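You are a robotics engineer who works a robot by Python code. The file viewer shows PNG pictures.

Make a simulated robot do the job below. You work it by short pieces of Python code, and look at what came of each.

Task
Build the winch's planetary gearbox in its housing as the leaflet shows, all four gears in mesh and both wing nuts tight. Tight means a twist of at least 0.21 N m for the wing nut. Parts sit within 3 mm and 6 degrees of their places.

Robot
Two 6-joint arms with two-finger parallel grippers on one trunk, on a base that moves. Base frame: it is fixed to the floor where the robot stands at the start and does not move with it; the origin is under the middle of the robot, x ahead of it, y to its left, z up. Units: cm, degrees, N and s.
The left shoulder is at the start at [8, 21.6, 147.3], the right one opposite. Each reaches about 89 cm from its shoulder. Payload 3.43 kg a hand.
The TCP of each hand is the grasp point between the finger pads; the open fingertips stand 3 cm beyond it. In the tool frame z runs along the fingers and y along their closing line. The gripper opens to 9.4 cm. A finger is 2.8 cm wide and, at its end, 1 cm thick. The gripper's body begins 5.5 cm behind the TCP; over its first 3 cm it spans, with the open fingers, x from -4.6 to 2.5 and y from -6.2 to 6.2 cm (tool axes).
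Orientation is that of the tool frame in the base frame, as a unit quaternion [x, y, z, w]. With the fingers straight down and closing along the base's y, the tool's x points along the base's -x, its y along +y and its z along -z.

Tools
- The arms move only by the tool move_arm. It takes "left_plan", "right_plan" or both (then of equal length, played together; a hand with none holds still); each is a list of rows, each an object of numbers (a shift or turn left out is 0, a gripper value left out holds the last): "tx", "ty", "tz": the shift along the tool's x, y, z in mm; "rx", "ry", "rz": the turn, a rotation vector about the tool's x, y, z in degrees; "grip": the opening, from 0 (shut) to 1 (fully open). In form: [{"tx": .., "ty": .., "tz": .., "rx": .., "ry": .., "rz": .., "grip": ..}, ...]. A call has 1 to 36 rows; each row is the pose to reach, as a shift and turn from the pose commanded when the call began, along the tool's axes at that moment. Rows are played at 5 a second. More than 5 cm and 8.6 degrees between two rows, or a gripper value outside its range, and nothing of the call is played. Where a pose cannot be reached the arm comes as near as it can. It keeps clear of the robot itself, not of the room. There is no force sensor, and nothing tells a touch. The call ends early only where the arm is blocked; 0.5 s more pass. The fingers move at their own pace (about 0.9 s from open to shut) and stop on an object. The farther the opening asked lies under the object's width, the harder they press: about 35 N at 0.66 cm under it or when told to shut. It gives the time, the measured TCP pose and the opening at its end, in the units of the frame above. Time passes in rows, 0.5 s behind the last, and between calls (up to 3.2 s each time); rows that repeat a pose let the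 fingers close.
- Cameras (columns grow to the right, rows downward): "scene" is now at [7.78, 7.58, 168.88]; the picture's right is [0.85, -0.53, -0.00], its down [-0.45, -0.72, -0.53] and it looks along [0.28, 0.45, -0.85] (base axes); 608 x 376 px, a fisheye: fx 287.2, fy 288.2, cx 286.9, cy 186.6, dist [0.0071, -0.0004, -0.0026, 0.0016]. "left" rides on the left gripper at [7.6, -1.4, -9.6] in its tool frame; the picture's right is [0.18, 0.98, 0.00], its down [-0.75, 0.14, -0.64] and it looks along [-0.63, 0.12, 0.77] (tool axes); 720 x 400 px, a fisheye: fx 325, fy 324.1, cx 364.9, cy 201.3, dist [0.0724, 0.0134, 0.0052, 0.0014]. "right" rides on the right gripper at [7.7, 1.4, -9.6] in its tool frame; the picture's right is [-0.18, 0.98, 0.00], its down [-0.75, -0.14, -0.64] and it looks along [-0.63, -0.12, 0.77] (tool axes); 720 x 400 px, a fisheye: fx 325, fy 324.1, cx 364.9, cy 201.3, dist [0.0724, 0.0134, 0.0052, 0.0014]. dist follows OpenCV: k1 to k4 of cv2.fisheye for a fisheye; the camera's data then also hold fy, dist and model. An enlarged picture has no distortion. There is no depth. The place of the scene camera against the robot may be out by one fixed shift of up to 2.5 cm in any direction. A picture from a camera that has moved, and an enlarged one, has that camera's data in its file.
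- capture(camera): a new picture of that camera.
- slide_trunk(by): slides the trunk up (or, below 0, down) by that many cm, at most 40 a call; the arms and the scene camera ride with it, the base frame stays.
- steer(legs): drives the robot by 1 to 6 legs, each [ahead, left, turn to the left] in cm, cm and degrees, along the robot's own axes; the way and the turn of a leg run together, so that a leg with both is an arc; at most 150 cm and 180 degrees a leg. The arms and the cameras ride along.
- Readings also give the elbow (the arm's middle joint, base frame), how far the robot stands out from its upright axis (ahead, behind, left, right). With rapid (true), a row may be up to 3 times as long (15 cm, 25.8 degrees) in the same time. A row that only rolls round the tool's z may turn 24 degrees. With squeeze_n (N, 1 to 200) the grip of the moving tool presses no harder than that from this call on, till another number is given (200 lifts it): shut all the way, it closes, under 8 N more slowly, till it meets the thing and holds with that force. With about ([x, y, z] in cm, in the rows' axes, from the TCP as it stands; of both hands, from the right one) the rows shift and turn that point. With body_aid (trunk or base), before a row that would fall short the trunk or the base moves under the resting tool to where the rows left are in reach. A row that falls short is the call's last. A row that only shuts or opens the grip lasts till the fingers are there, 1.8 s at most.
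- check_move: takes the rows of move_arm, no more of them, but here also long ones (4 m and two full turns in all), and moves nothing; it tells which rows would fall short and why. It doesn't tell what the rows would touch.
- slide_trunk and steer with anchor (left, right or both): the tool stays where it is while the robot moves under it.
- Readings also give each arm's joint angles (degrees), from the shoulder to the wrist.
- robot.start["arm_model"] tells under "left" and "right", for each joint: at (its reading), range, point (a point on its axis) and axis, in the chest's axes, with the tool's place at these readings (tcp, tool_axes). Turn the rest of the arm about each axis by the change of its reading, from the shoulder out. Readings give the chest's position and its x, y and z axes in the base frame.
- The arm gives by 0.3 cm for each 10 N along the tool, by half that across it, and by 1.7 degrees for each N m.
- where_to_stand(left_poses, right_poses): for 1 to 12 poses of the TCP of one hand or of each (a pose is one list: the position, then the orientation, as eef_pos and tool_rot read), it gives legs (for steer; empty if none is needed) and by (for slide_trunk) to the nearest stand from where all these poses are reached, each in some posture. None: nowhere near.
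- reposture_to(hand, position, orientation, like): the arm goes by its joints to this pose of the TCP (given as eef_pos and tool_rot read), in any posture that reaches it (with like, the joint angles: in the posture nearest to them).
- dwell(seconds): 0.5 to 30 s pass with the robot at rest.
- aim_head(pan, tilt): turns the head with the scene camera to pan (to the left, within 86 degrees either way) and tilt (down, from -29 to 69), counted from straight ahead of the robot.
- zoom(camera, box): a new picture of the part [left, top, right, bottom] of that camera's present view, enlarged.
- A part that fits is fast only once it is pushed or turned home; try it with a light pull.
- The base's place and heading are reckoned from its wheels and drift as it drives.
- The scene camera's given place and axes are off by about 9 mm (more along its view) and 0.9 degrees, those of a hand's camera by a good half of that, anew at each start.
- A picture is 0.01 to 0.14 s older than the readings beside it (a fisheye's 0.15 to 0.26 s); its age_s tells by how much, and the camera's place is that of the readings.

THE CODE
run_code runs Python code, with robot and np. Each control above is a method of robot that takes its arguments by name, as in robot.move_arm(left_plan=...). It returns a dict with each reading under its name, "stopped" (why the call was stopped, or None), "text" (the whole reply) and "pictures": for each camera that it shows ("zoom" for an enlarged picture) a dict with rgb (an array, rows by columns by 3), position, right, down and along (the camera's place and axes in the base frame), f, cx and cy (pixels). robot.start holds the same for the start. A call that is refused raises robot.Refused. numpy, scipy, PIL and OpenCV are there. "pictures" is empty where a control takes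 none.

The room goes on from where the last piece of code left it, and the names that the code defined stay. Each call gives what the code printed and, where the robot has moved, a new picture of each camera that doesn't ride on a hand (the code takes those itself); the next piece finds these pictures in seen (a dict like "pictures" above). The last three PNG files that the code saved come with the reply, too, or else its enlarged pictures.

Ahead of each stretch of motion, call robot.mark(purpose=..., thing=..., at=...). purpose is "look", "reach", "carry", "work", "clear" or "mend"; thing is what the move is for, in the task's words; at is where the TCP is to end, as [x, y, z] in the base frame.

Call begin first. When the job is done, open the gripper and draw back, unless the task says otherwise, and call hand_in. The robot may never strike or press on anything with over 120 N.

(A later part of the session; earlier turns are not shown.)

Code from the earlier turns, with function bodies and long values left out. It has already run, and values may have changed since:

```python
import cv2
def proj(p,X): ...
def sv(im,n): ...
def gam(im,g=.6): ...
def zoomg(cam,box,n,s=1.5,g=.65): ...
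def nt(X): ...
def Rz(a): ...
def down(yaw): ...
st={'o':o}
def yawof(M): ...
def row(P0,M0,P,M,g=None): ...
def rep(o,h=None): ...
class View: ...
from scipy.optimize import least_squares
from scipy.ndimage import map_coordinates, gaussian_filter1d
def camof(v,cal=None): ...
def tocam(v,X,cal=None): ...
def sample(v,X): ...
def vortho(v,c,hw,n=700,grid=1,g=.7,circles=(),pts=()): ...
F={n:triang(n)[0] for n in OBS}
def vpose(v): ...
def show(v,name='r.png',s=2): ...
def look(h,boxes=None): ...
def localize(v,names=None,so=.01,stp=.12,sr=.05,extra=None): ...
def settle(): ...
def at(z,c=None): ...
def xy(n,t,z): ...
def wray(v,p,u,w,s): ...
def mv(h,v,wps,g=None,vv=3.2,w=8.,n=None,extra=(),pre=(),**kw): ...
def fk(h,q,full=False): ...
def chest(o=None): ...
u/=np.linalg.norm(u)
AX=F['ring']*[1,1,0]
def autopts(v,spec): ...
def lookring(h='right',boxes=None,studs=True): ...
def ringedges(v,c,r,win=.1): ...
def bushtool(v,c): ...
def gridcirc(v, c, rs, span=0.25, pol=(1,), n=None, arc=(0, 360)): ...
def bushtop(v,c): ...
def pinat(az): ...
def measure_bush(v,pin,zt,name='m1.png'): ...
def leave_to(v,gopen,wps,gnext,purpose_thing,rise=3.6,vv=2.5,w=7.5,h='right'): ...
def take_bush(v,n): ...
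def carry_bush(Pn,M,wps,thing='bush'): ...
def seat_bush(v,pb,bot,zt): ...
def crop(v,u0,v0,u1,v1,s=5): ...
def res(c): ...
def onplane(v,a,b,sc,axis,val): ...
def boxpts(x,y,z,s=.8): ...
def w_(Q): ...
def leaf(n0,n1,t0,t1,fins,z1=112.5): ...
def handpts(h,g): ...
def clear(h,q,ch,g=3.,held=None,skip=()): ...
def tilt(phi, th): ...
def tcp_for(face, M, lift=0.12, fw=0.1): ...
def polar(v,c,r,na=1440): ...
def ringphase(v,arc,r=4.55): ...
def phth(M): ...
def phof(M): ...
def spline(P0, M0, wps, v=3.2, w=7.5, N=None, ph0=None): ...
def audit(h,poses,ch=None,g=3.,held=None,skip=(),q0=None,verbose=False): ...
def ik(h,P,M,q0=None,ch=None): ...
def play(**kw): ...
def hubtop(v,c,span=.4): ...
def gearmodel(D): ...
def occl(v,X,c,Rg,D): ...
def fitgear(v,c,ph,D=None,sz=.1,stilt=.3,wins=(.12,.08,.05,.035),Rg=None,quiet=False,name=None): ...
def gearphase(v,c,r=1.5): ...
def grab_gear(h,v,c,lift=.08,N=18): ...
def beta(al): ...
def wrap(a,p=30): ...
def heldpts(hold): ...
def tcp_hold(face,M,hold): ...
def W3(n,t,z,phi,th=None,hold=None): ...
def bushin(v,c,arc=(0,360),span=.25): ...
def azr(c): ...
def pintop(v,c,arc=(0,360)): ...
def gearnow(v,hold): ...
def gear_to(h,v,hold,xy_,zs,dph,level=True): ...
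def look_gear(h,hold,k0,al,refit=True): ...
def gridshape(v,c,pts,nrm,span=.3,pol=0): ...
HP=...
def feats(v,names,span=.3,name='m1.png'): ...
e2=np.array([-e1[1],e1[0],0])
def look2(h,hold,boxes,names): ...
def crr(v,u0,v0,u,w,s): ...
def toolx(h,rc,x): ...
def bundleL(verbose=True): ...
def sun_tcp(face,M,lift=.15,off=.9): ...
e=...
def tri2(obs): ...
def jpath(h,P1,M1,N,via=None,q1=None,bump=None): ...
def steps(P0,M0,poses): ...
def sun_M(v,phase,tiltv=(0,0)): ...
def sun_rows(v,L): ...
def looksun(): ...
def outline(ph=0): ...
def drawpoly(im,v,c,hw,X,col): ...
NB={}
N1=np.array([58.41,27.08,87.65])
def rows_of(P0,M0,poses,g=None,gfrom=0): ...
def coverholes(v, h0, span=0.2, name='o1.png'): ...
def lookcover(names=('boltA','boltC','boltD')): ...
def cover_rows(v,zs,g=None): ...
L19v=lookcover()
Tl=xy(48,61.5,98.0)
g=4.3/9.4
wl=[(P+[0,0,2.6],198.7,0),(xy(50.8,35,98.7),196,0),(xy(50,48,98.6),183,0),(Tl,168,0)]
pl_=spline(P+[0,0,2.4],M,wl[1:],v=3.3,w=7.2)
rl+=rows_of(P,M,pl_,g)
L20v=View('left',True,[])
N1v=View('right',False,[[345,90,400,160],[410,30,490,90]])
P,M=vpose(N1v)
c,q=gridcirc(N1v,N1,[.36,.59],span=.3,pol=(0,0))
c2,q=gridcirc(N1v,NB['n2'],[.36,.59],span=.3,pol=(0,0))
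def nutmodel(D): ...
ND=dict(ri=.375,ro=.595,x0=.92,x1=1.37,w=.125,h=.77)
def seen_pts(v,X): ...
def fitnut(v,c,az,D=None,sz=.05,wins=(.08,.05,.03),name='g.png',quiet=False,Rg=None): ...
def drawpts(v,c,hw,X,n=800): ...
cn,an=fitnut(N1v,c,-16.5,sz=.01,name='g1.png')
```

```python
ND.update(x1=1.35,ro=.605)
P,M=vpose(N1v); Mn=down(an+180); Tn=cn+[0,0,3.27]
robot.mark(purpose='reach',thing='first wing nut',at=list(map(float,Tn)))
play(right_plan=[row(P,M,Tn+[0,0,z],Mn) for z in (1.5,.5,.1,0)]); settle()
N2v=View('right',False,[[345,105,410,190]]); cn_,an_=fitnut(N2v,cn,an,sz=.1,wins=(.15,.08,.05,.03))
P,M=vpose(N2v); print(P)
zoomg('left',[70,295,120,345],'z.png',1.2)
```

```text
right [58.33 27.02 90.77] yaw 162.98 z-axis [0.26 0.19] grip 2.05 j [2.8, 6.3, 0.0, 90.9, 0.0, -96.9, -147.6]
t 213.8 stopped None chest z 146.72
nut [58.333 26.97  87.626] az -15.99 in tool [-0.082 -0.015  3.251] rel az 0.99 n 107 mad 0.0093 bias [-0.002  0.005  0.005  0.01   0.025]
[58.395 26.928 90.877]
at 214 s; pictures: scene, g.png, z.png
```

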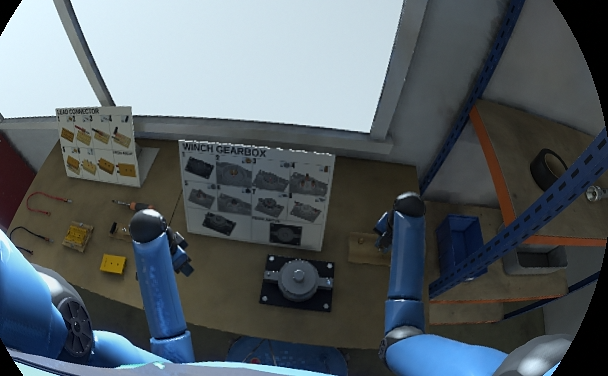

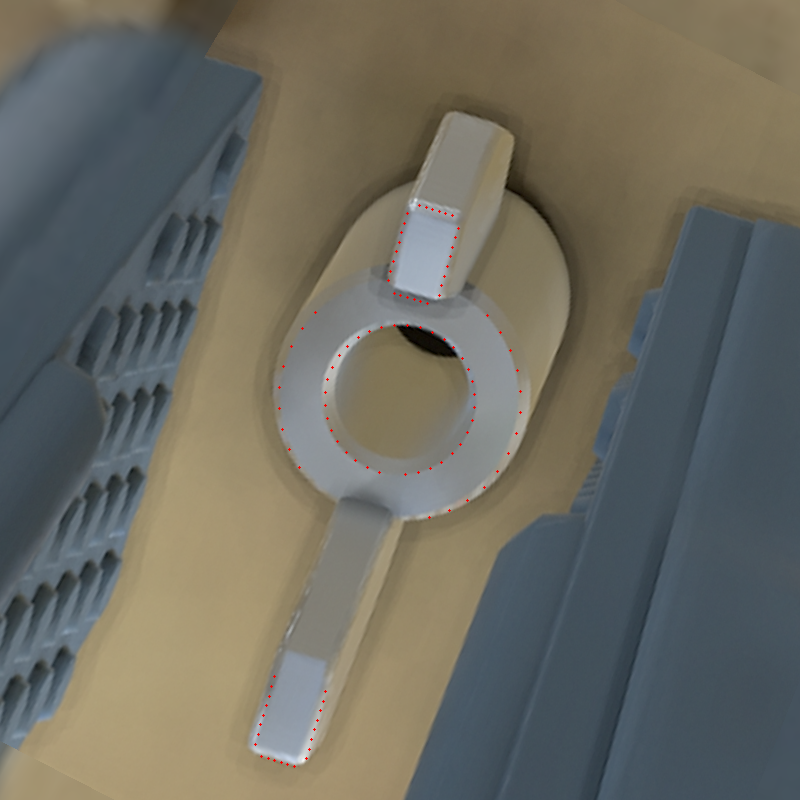

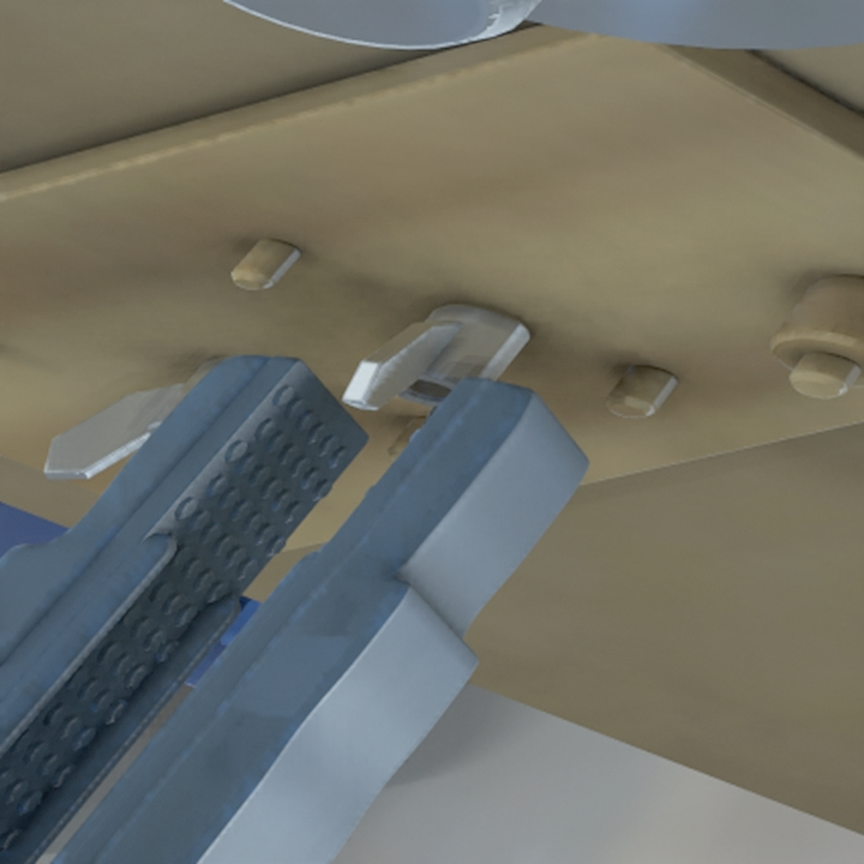

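```python
Lw=View('left',False,[[75,300,115,340]])
P,M=vpose(N2v); g=N2v.grip+.05
def fingeredges(P,M,g):
    E=[]
    for sy in (1,-1):
        y=sy*g/2
        for a,b in [((-1.38,y,3.08),(1.38,y,3.08)),((-1.38,y,3.08),(-1.38,y,1.5)),((1.38,y,3.08),(1.38,y,1.5))]: E.append(P+np.linspace(a,b,12)@M.T)
    return np.vstack(E)
def sideview(v,c,X=(),hw=2.5,n=900,g=.7,cols=((255,0,0),(0,255,0),(255,255,0))):
    C,_=camof(v); d=c-C; d/=np.linalg.norm(d); e=np.cross(d,[0,0,1.]); e/=np.linalg.norm(e); u=np.cross(e,d); s=2*hw/n
    jj,ii=np.meshgrid(np.arange(n),np.arange(n)); Q=c+((jj+.5)*s-hw)[...,None]*e+(hw-(ii+.5)*s)[...,None]*u
    im=np.ascontiguousarray(gam(sample(v,Q).clip(0,255),g))
    for Xs,col in zip(X,cols):
        Y=C+(Xs-C)*(((c-C)@d)/((Xs-C)@d))[:,None]
        for y in Y: cv2.circle(im,(int(((y-c)@e+hw)/s),int((hw-(y-c)@u)/s)),1,col,-1)
    st['sv']=(e,u,s); return im
Pm,Nm,K=nutmodel(ND); nutX=cn_+Pm@Rz(an_).T
sv(sideview(Lw,cn_,[fingeredges(P,M,g),nutX]),'o1.png'); print(st['sv'])
```

```text
(array([-0.747, -0.664,  0.   ]), array([ 0.208, -0.234,  0.95 ]), 0.005555555555555556)
at 214 s; pictures: o1.png
```

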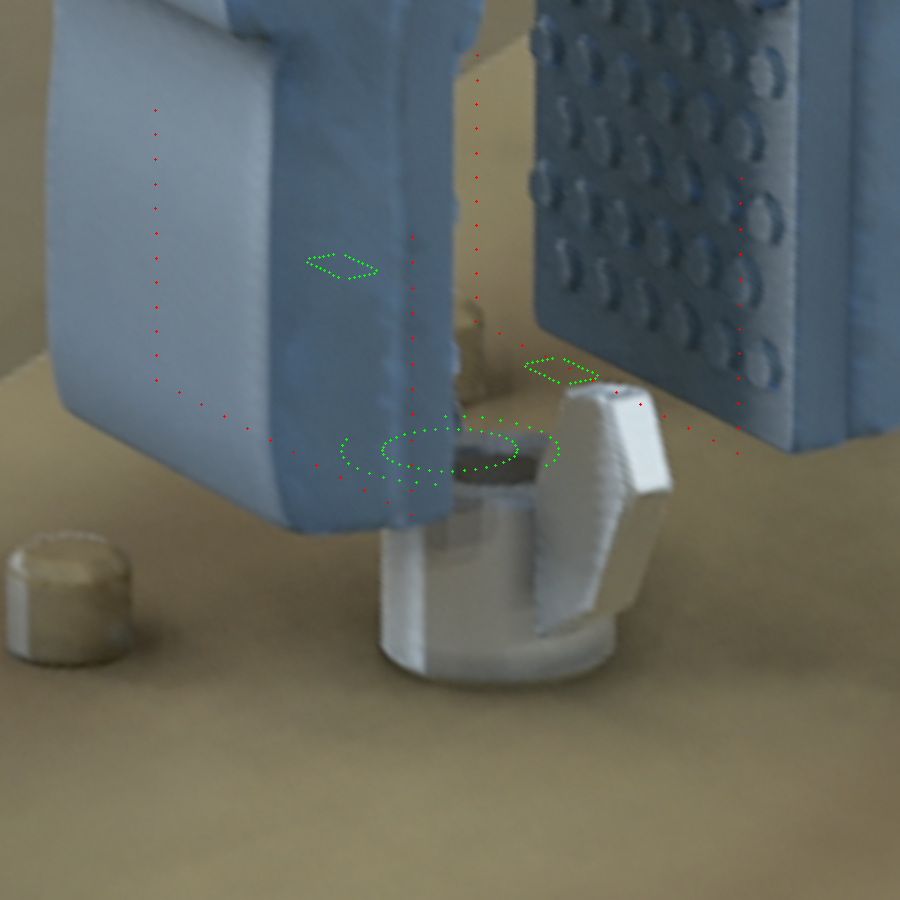

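```python
r_=dict(tx=-1.3,ty=-.15,tz=1.1,rz=-.7)
o=robot.move_arm(right_plan=[r_,dict(r_,grip=1.0/9.4),dict(r_,grip=0.)],squeeze_n=20); rep(o,'right'); settle()
print(st['o']['right_grip_width'])
N3v=View('right',False,[[345,105,410,190]]); zoomg('right',[330,100,420,190],'z.png',1.2)
Lw=View('left',False,[[75,300,115,340]]); sv(sideview(Lw,cn_,[]),'o1.png')
```

```text
right [58.38 26.98 90.78] yaw 163.45 z-axis [ 0.11 -0.02] grip 0.25 j [2.7, 6.4, 0.0, 90.7, 0.0, -96.8, -148.0]
t 215.8 stopped None chest z 146.73
0.24
at 216 s; pictures: scene, z.png, o1.png
```

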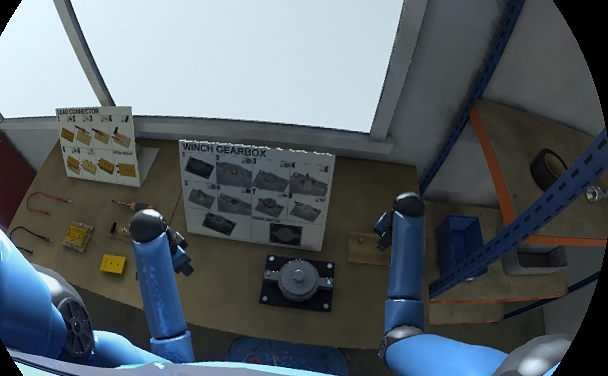

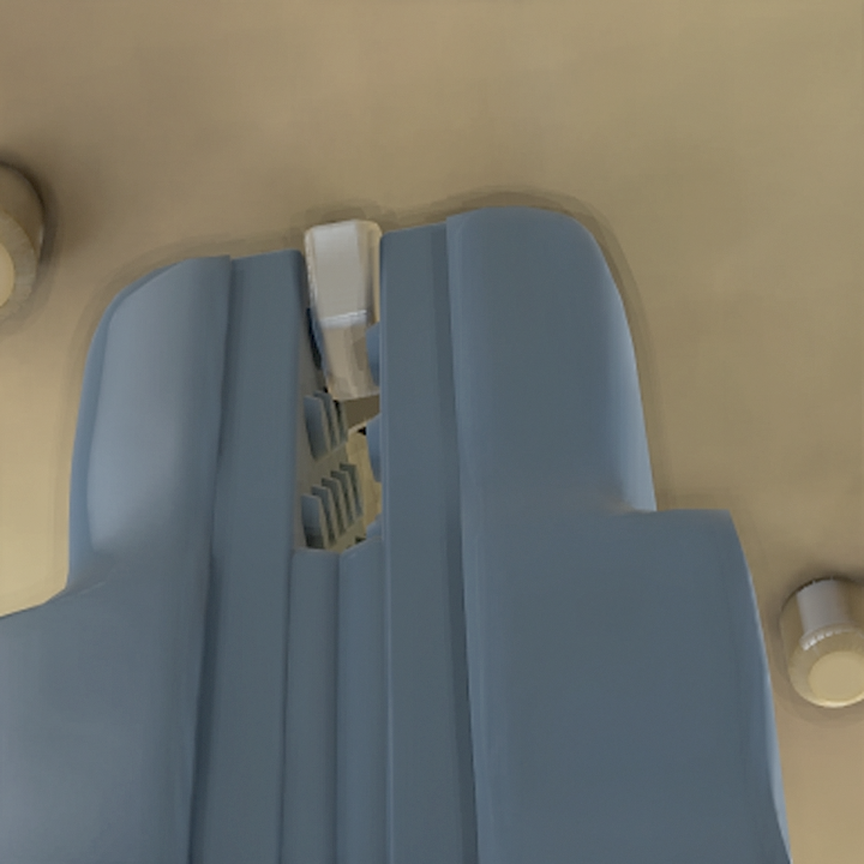

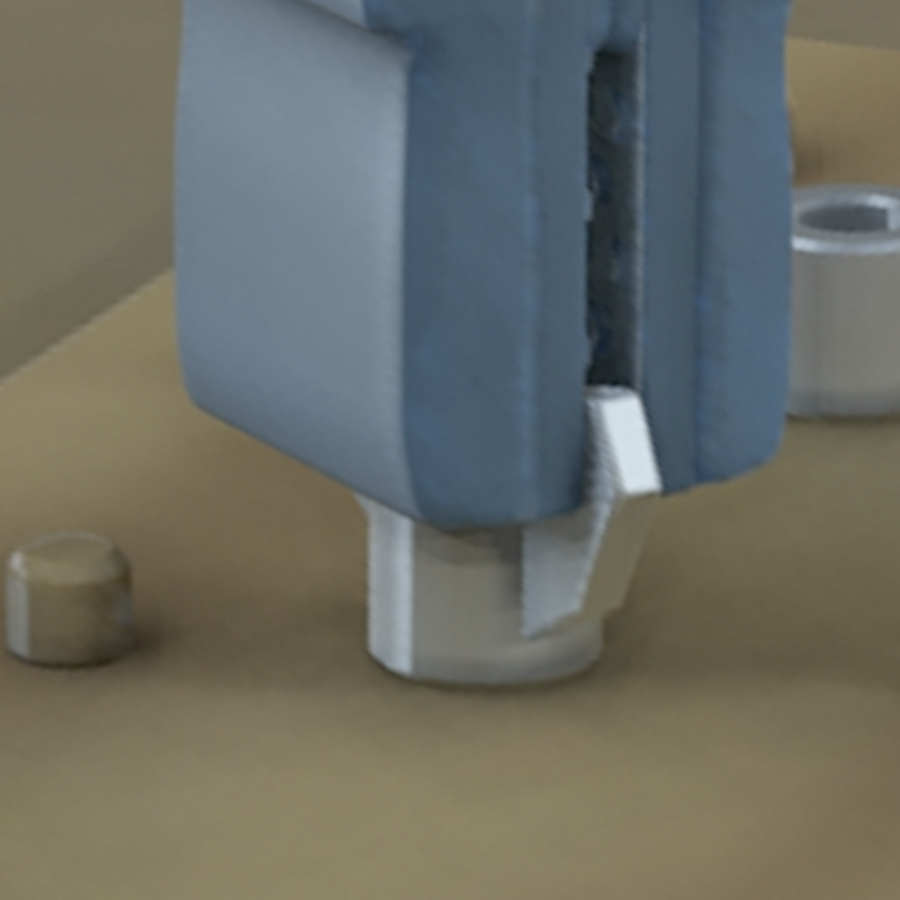

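```python
def toolortho(v,z,c=(1.2,0),hw=.7,n=560,g=.7):
    P,M=vpose(v); s=2*hw/n; jj,ii=np.meshgrid(np.arange(n),np.arange(n))
    T=np.stack([c[0]+hw-(ii+.5)*s,c[1]-hw+(jj+.5)*s,np.full((n,n),z)],-1); im=np.ascontiguousarray(gam(sample(v,P+T@M.T).clip(0,255),g)); ov=im.copy()
    for q in np.arange(np.ceil((c[0]-hw)/.1)*.1,c[0]+hw,.1):
        i=int(round((c[0]+hw-q)/s-.5)); cv2.line(ov,(0,i),(n,i),(0,255,0),1); cv2.putText(im,'%.1f'%q,(2,i-2),0,.45,(255,255,0),1)
    for q in np.arange(np.ceil((c[1]-hw)/.1)*.1,c[1]+hw,.1):
        j=int(round((q-c[1]+hw)/s-.5)); cv2.line(ov,(j,0),(j,n),(0,255,0) if abs(q)>.01 else (255,0,0),1)
    return cv2.addWeighted(im,.8,ov,.2,0)
sv(np.hstack([toolortho(N2v,3.335-.75),toolortho(N3v,3.28-.75)]),'o1.png')
SR=F['studR'].copy(); SL=F['studL'].copy()
q=ik('right',at(95.8,SR),down(214))[0]; print(q)
P,M=vpose(N3v); psi=214+(q[6]+168.5); print(psi)
wr=[(P+[-.1,.05,1.6],344.5,0),(np.array([54,29.7,95.5]),353,0),(np.array([45.5,34.9,96.7]),psi+180-14,0),(at(96.35,SR),psi+180,0)]
pr_=spline(P,M,wr,v=2.8,w=6.5); nh=boxpts((-1.6,1.6),(-.65,.65),(3.2,4.45),.3); audit('right',pr_,g=.3,held=nh,skip=('sun',),verbose=True); print(steps(P,M,pr_))
rr=rows_of(P,M,pr_); print(robot.check_move(right_plan=rr)['text'])
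```

```text
[ -27.709   -8.597    0.     115.965    0.    -107.366 -168.148]
214.35229843858207
0 [63.792  6.711 92.19 ] [   3.    6.    0.   93.    0.  -99. -149.] {'board': 0.1, 'table': 1.8}
1 [62.943  7.748 94.011] [   1.    5.    0.   98.    0. -103. -150.] {'board': 1.2, 'table': 3.7}
2 [61.25   9.857 95.273] [  -2.    3.    0.  103.    0. -106. -151.] {'board': 2.4}
3 [59.825 11.608 95.798] [  -5.    1.    0.  106.    0. -107. -153.] {'board': 2.9}
4 [58.461 13.274 96.182] [  -8.   -1.    0.  109.    0. -108. -156.] {'board': 3.3}
5 [57.09  14.938 96.468] [ -11.   -3.    0.  111.    0. -109. -159.] {'board': 3.6}
6 [55.694 16.621 96.645] [ -15.   -4.    0.  113.    0. -109. -162.] {'board': 3.9}
7 [54.253 18.34  96.699] [ -18.   -6.    0.  115.    0. -109. -165.] {'housing': 3.5}
8 [52.751 20.107 96.621] [ -22.   -7.    0.  116.    0. -109. -166.] {'housing': 1.6}
9 [51.434 21.639 96.457] [ -26.   -8.    0.  117.    0. -109. -168.] {'housing': 0.6}
10 [50.805 22.367 96.35 ] [ -28.   -8.    0.  117.    0. -108. -168.] {'housing': 0.5}
right 11 rows; near: {'board': (0.1, 0), 'housing': (0.5, 10), 'table': (1.8, 0)} bad [] max dq [4. 2. 0. 5. 0. 4. 3.] end [ -28.   -8.    0.  117.    0. -108. -168.]
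(array([1.3, 2.3, 3. , 2.3, 2.2, 2.2, 2.2, 2.2, 2.3, 2. , 1. ]), array([0.8, 2.9, 4.3, 4.8, 5.7, 6.3, 6.4, 6.2, 6. , 5.1, 2.4]))
every row is in reach
at 216 s; pictures: scene, o1.png
```

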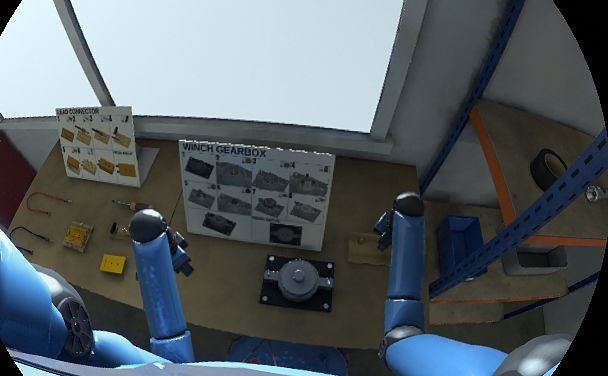

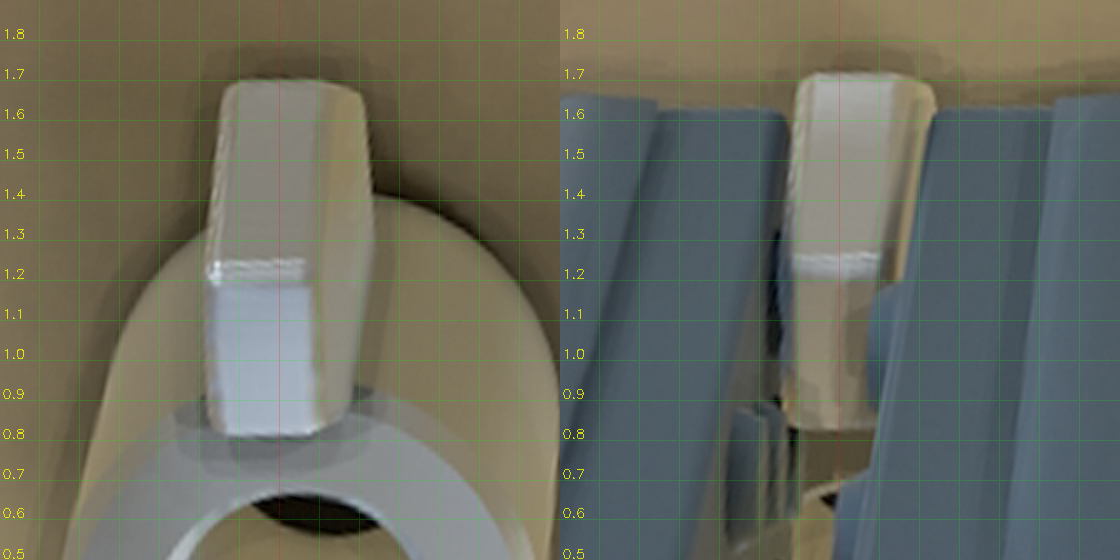

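```python
HN=np.array([-.117,0,3.28]); BH=1.15
Mq=down(214.0); Tq=at(91.376+.55+BH,SR)-Mq@HN
wr=[(P+[-.1,.05,1.6],344.5,0),(np.array([54,29.7,95.5]),353,0),(np.array([45.5,34.9,96.7]),380,0),(Tq,394,0)]
pr_=spline(P,M,wr,v=2.8,w=6.5)
robot.mark(purpose='carry',thing='first wing nut',at=list(map(float,Tq-[0,0,.85])))
play(right_plan=rows_of(P,M,pr_)); settle()
N4v=View('right',True,[[345,105,410,190]]); show(N4v,'r.png')
Lw=View('left',False,[[40,250,85,295]]); sv(sideview(Lw,at(92,SR),[]),'o1.png'); sv(toolortho(N4v,3.28-.75),'o2.png')
```

```text
right [40.88 37.54 96.42] yaw -145.92 z-axis [0.08 0.14] grip 0.25 j [-27.4, -8.5, 0.0, 117.0, 0.1, -108.4, -168.5]
t 218.9 stopped None chest z 146.72
at 219 s; pictures: scene, r.png, o1.png, o2.png
```

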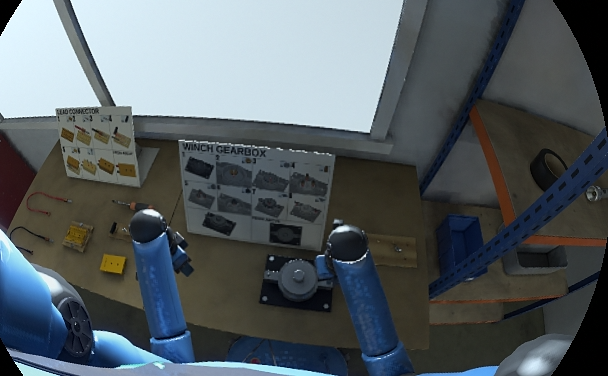

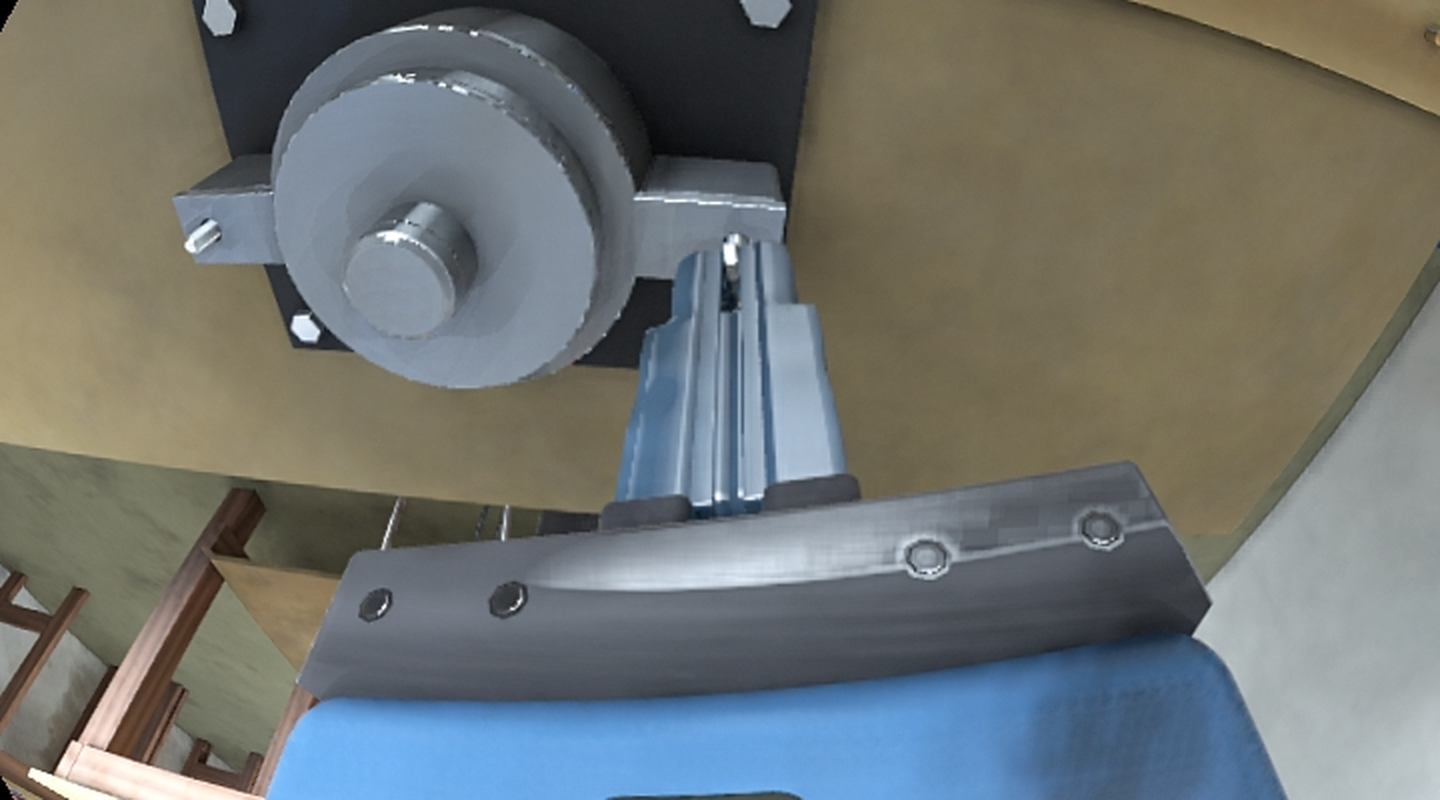

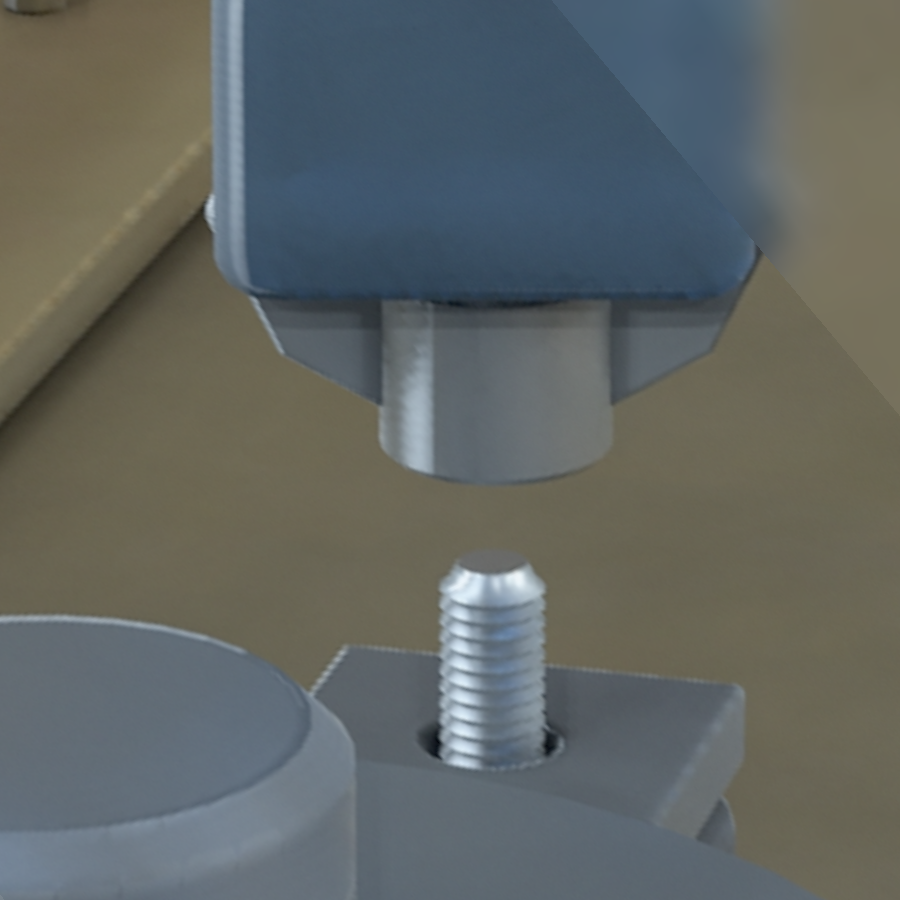

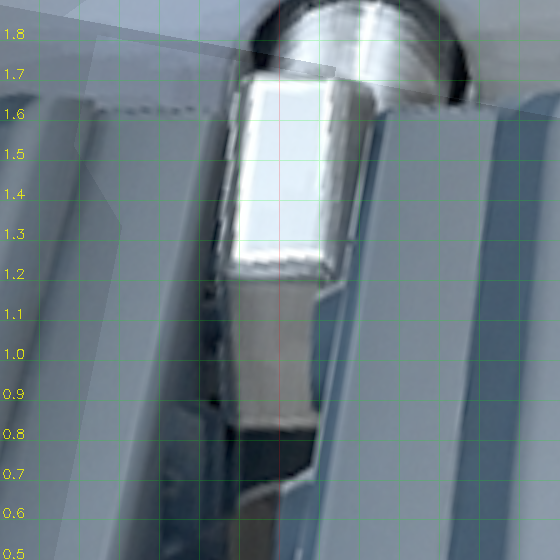

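```python
RBN=[[345,105,410,190],[350,0,420,50],[80,0,145,55],[120,135,185,195],[75,90,135,145]]
N4v=View('right',False,RBN); feats(N4v,['boltA','boltB','boltD','studL'],span=.3); localize(N4v,['boltA','boltB','boltD','studL'])
P,M=vpose(N4v); print('nut-stud',P+M@HN-SR, M.T@(P+M@HN-SR))
e,u,s=st['sv']; print(e,u, camof(Lw)[0])
```

```text
Traceback (most recent call last):
  File "code156", line 2, in <module>
    N4v=View('right',False,RBN); feats(N4v,['boltA','boltB','boltD','studL'],span=.3); localize(N4v,['boltA','boltB','boltD','studL'])
                                 ~~~~~^^^^^^^^^^^^^^^^^^^^^^^^^^^^^^^^^^^^^^^^^^^^^^^
  File "code87", line 16, in feats
    if n.startswith('bolt'): c,q=gridshape(v,F[n],HP,HN,span,-1); r_=.575
                                 ~~~~~~~~~^^^^^^^^^^^^^^^^^^^^^^
  File "code87", line 8, in gridshape
    g=map_coordinates(gx,[i,j],order=1)*nrm[:,0]+map_coordinates(gy,[i,j],order=1)*nrm[:,1]
                                        ~~~^^^^^
IndexError: too many indices for array: array is 1-dimensional, but 2 were indexed
at 219 s; pictures: 1333_zoom.png, 1334_zoom.png, 1335_zoom.png
```

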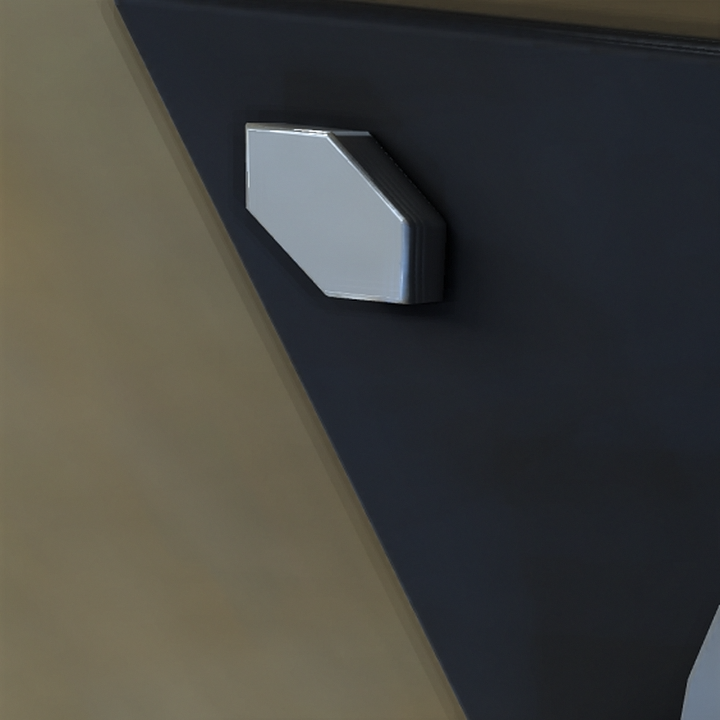

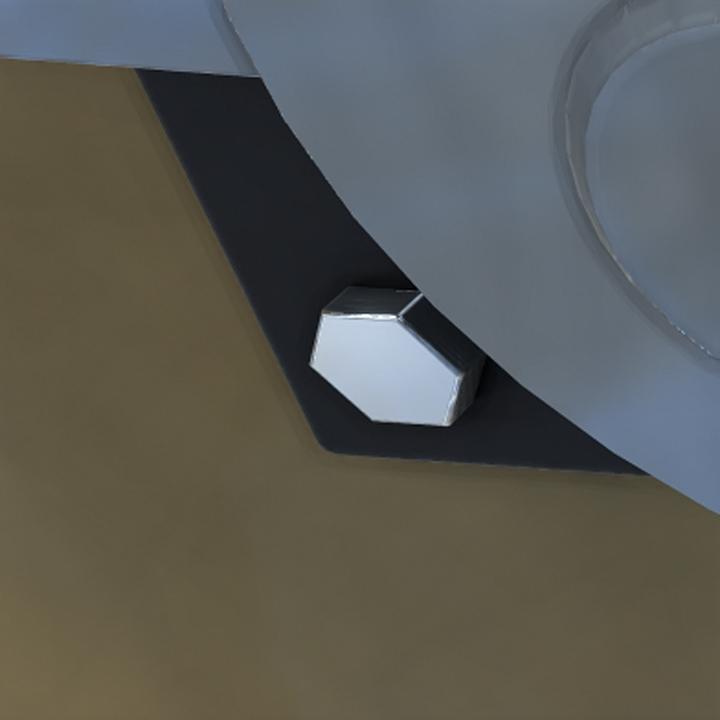

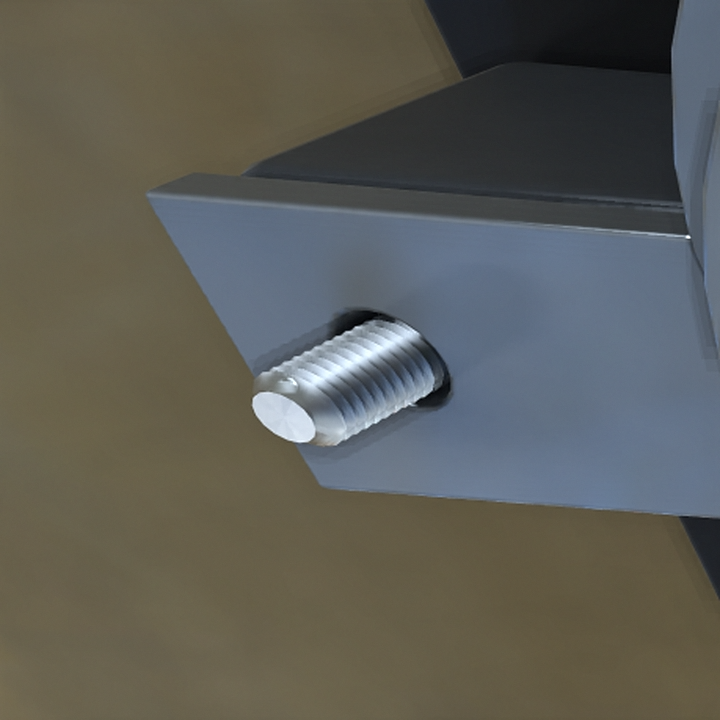

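```python
NH=HN.copy(); print(HP.shape,np.round(HP[:12],3))
ang=np.degrees(np.arctan2(HP[:,1],HP[:,0])); rad=np.hypot(HP[:,0],HP[:,1])
best=min(((np.std(rad*np.cos(np.radians(wrap(ang-a0,60)))),a0) for a0 in np.arange(0,60,.02))); print(best)
an_n=np.radians(ang-wrap(ang-best[1],60)); HN=np.stack([np.cos(an_n),np.sin(an_n)],1)
feats(N4v,['boltA','boltB','boltD','studL'],span=.3); localize(N4v,['boltA','boltB','boltD','studL'])
P,M=vpose(N4v); print('nut-stud',P+M@NH-SR, M.T@(P+M@NH-SR))
e,u,s=st['sv']; print(e,u, camof(Lw)[0])
```

```text
(42, 2) [[ 0.628 -0.062]
 [ 0.6    0.02 ]
 [ 0.572  0.102]
 [ 0.545  0.184]
 [ 0.517  0.266]
 [ 0.489  0.349]
 [ 0.461  0.431]
 [ 0.368  0.513]
 [ 0.283  0.53 ]
 [ 0.198  0.547]
 [ 0.113  0.564]
 [ 0.028  0.581]]
(np.float64(9.690821045004954e-17), np.float64(18.7))
  boltA [-0.125 -0.215  0.   ] 7.28
  boltB [-0.095 -0.2    0.   ] 9.44
  boltD [-0.115 -0.195  0.   ] 7.03
  studL [-0.085 -0.195  0.   ] 7.12
loc d [ 0.105  0.202 -0.002  0.028 -0.023  0.056] sd [0.016 0.019 0.018] cost 4.7 TCP [40.876 37.644 96.311] yaw -145.89 tilt [-0.099 -0.017] reading [40.87 37.55 96.39]
nut-stud [ 0.018 -0.112  1.655] [-0.05   0.102 -1.655]
[-0.833 -0.553  0.   ] [ 0.195 -0.293  0.936] [ 16.945  73.541 108.175]
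at 219 s; pictures: m1.png
```

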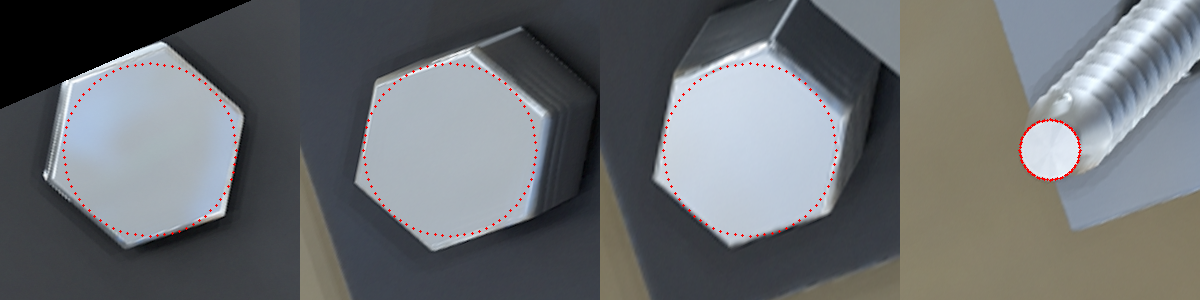

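```python
NH=np.array([-.085,0,3.24]); BH=1.02
def nut_rows(v,S,zs,psi=None):
    P,M=vpose(v); M2=down(yawof(M) if psi is None else psi)
    return [row(P,M,at(z+BH,S)-M2@NH,M2) for z in zs]
play(right_plan=nut_rows(N4v,SR,[91.8,91.5,91.3,91.15])); settle()
LWB={'R':[[42,252,84,294]],'L':[[120,220,165,265]]}
def looknut(S,side,boxes=None,names=None,name='o1.png'):
    Lw=View('left',False,LWB[side]); sv(sideview(Lw,at(91.6,S),[],hw=2),name); return Lw
Lw=looknut(SR,'R')
N5v=View('right',False,RBN); feats(N5v,['boltA','boltB','boltD','studL'],span=.3); localize(N5v,['boltA','boltB','boltD','studL'])
P,M=vpose(N5v); print('nut-stud',P+M@NH-SR, 'bottom',(P+M@NH)[2]-BH); sv(toolortho(N5v,3.28-.75),'o2.png')
```

```text
right [40.88 37.79 95.53] yaw -145.92 z-axis [0. 0.] grip 0.25 j [-27.6, -8.5, 0.0, 115.5, 0.1, -107.0, -168.2]
t 220.3 stopped None chest z 146.73
  boltA [-0.175 -0.155  0.   ] 6.59
  boltB [-0.15  -0.195  0.   ] 10.81
  boltD [-0.11  -0.175  0.   ] 7.67
  studL [-0.105 -0.21   0.   ] 7.25
loc d [ 0.174  0.154  0.061  0.007 -0.006  0.032] sd [0.016 0.018 0.017] cost 3.0 TCP [40.861 37.789 95.443] yaw -145.93 tilt [-0.107  0.034] reading [40.88 37.72 95.42]
nut-stud [0.03  0.054 0.827] bottom 91.18300288664771
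at 221 s; pictures: scene, o1.png, m1.png, o2.png
```

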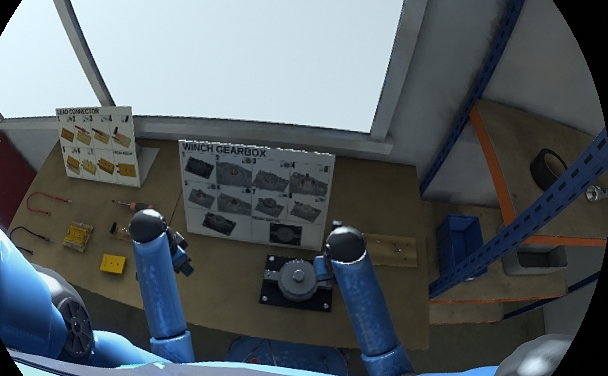

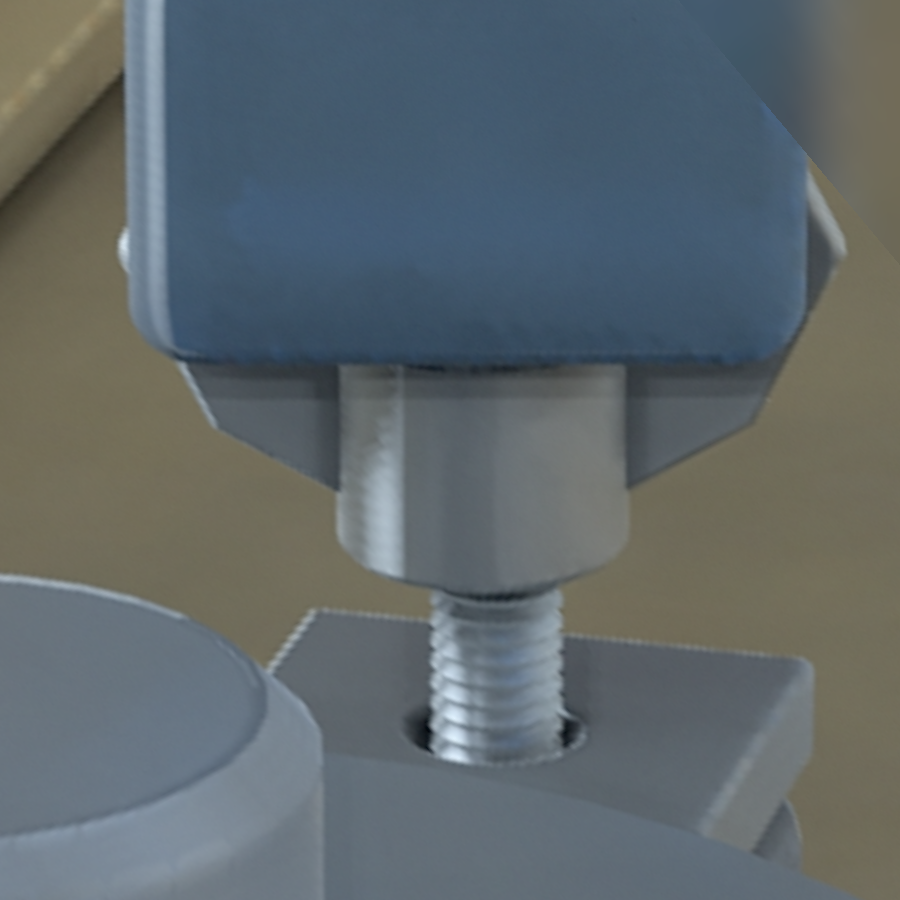

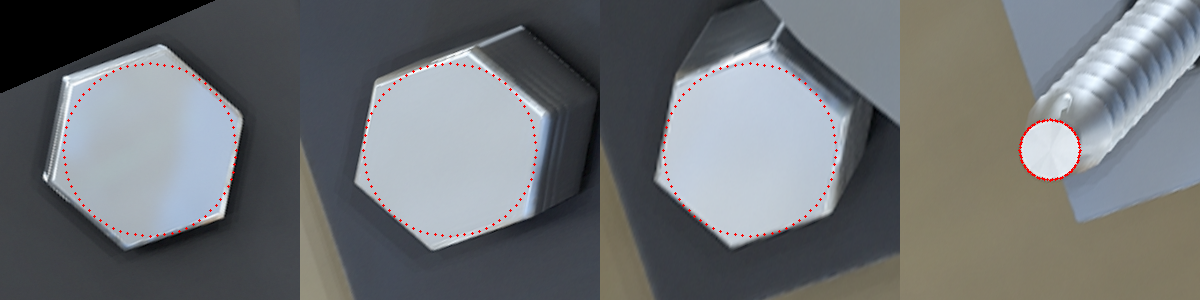

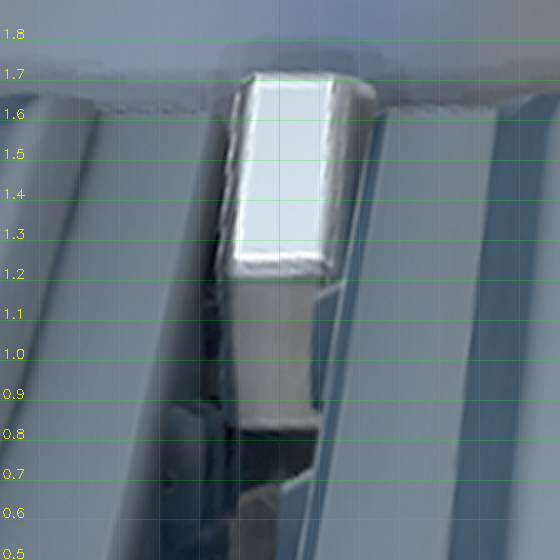

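```python
def turn_rows(P,M,S,L,hold=None,g=None):
    # L: (nut-bottom z, clockwise angle from M)
    hold=NH if hold is None else hold; y0=yawof(M); poses=[(at(z+BH,S)-down(y0-a)@hold,down(y0-a)) for z,a in L]
    return rows_of(P,M,poses,g)
robot.mark(purpose='work',thing='first wing nut',at=list(map(float,at(94.6,SR))))
P,M=vpose(N5v)
play(right_plan=turn_rows(P,M,SR,[(91.08,2),(91.03,8),(91.02,16),(91.01,24),(91.0,32),(91.0,40),(91.0,48),(91.0,56),(91.0,62)])); settle()
Lw=looknut(SR,'R'); N6v=View('right',True,[[345,105,410,190]]); show(N6v,'r.png'); sv(toolortho(N6v,3.28-.75),'o2.png')
```

```text
right [40.83 37.66 95.31] yaw 151.98 z-axis [ 0.   -0.47] grip 0.25 j [-27.8, -8.6, 0.0, 115.0, -0.4, -106.6, -106.1]
t 223.1 stopped None chest z 146.72
at 224 s; pictures: scene, o1.png, r.png, o2.png
```

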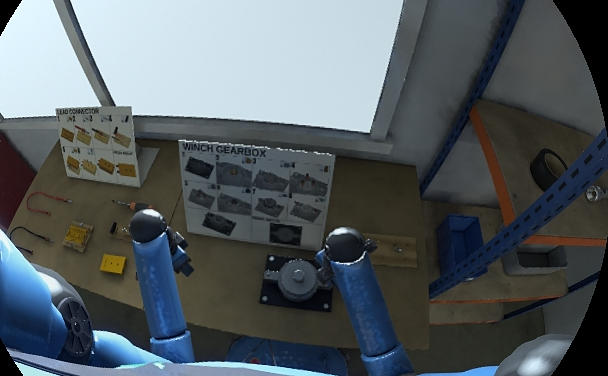

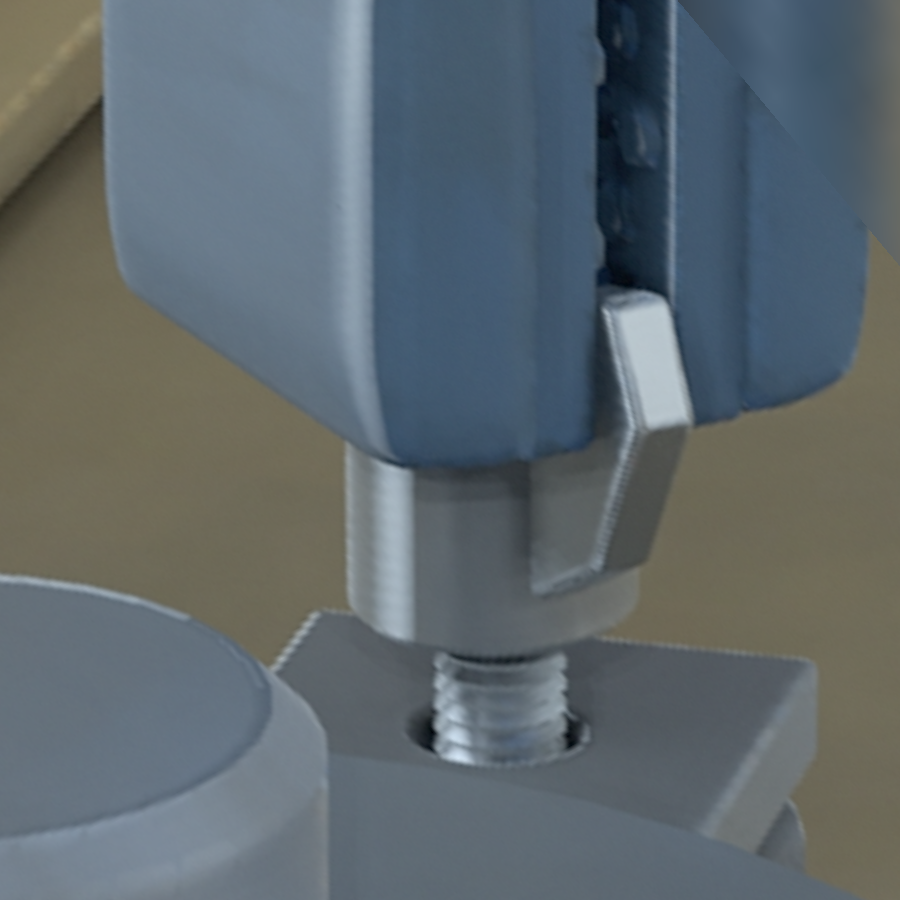

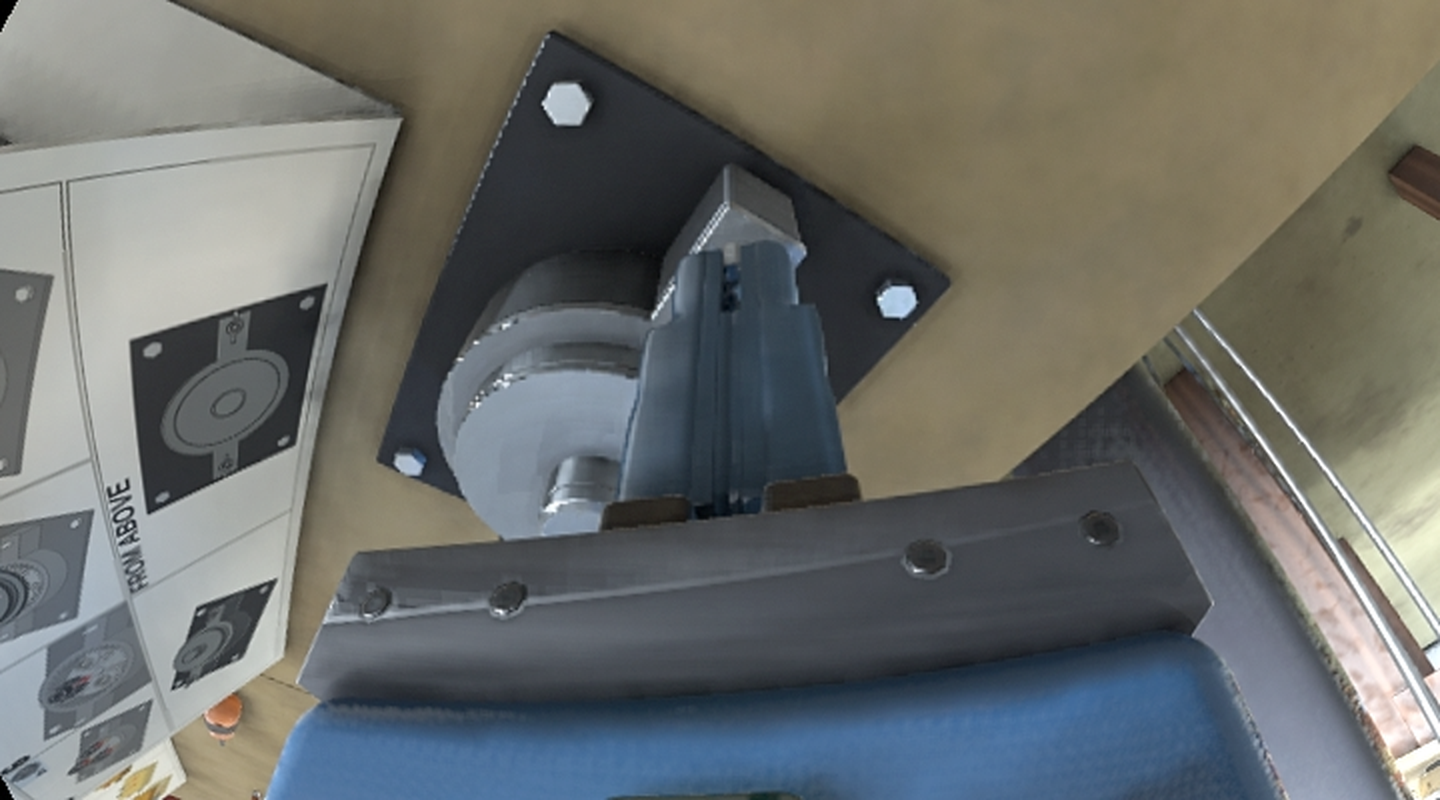

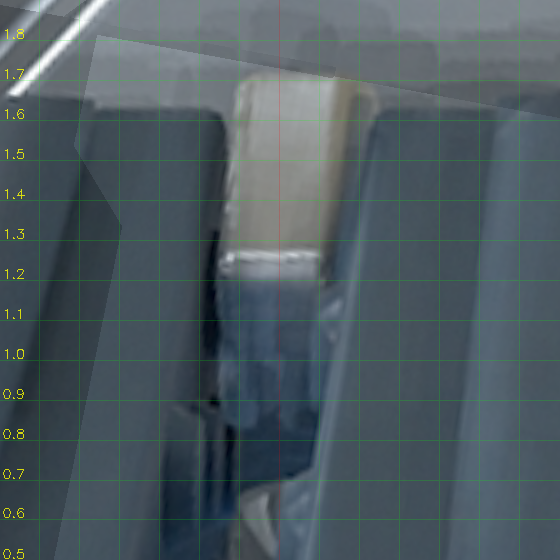

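```python
def pixof(v,X):
    p=v.p; x=tocam(v,np.atleast_2d(X)); return proj(p,p['position']+x@np.linalg.inv(np.stack([p['right'],p['down'],p['along']],1)))
def visible(v,X0,r_=.8):
    a=np.radians(np.arange(0,360,45)); X=X0+r_*np.stack([np.cos(a),np.sin(a),0*a],1); uv=pixof(v,X)
    if (uv[:,0]<3).any() or (uv[:,0]>716).any() or (uv[:,1]<-8).any() or (uv[:,1]>380).any(): return False
    C,_=camof(v); P,M=vpose(v); g=v.grip; S=X[:,None]+(C-X)[:,None]*np.linspace(.01,.97,200)[None,:,None]; S=S.reshape(-1,3)
    T=(S-P)@M; ay=abs(T[:,1]); rr_=np.hypot(*(S[:,:2]-AX[:2]).T); z=S[:,2]; u=(S-AX)@e2 if 0 else None
    sd=(F['studL']-F['studR'])/16.4; al=abs((S-at(91.376))@sd); ac=abs((S[:,0]-AX[0])*sd[1]-(S[:,1]-AX[1])*sd[0])
    blk=((abs(T[:,0])<1.45)&(T[:,2]<3.1)&(T[:,2]>-6)&(ay>g/2-.2)&(ay<g/2+1.7))|((T[:,2]<-5.3)&(T[:,0]<2.9)&(T[:,0]>-5)&(ay<5.6))
    blk|=((rr_<5.6)&(z<90.3))|((rr_<4.7)&(z<91.8))|((rr_<1.5)&(z<93.8))|((al<9.4)&(ac<1.2)&(z<90.3))
    return not blk.any()
def autoloc(h='right',extra=(),quiet=False,name='m1.png'):
    v=View(h,False,list(extra)); names=[n for n in ('boltA','boltB','boltC','boltD') if visible(v,F[n])]
    for n in names:
        u,w=pixof(v,F[n])[0]; w=max(w,28); u=min(max(u,28),692); v.add([int(u-28),int(w-28),int(u+28),int(w+28)])
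    if names: feats(v,names,span=.35,name=name); localize(v,names)
    else: print('no bolts')
    return v
N6v=autoloc(); P,M=vpose(N6v); print('nut-stud',P+M@NH-SR, 'bottom',(P+M@NH)[2]-BH)
```

```text
boltA [-0.02   0.065  0.   ] 8.64
  boltB [-0.015  0.     0.   ] 6.38
  boltC [0.01 0.04 0.  ] 9.12
loc d [ 0.019 -0.07   0.035  0.017  0.014 -0.044] sd [0.019 0.015 0.02 ] cost 2.2 TCP [40.852 37.7   95.166] yaw 152.14 tilt [-0.008 -0.359] reading [40.83 37.66 95.31]
nut-stud [0.021 0.031 0.55 ] bottom 90.90560117730541
at 224 s; pictures: m1.png
```

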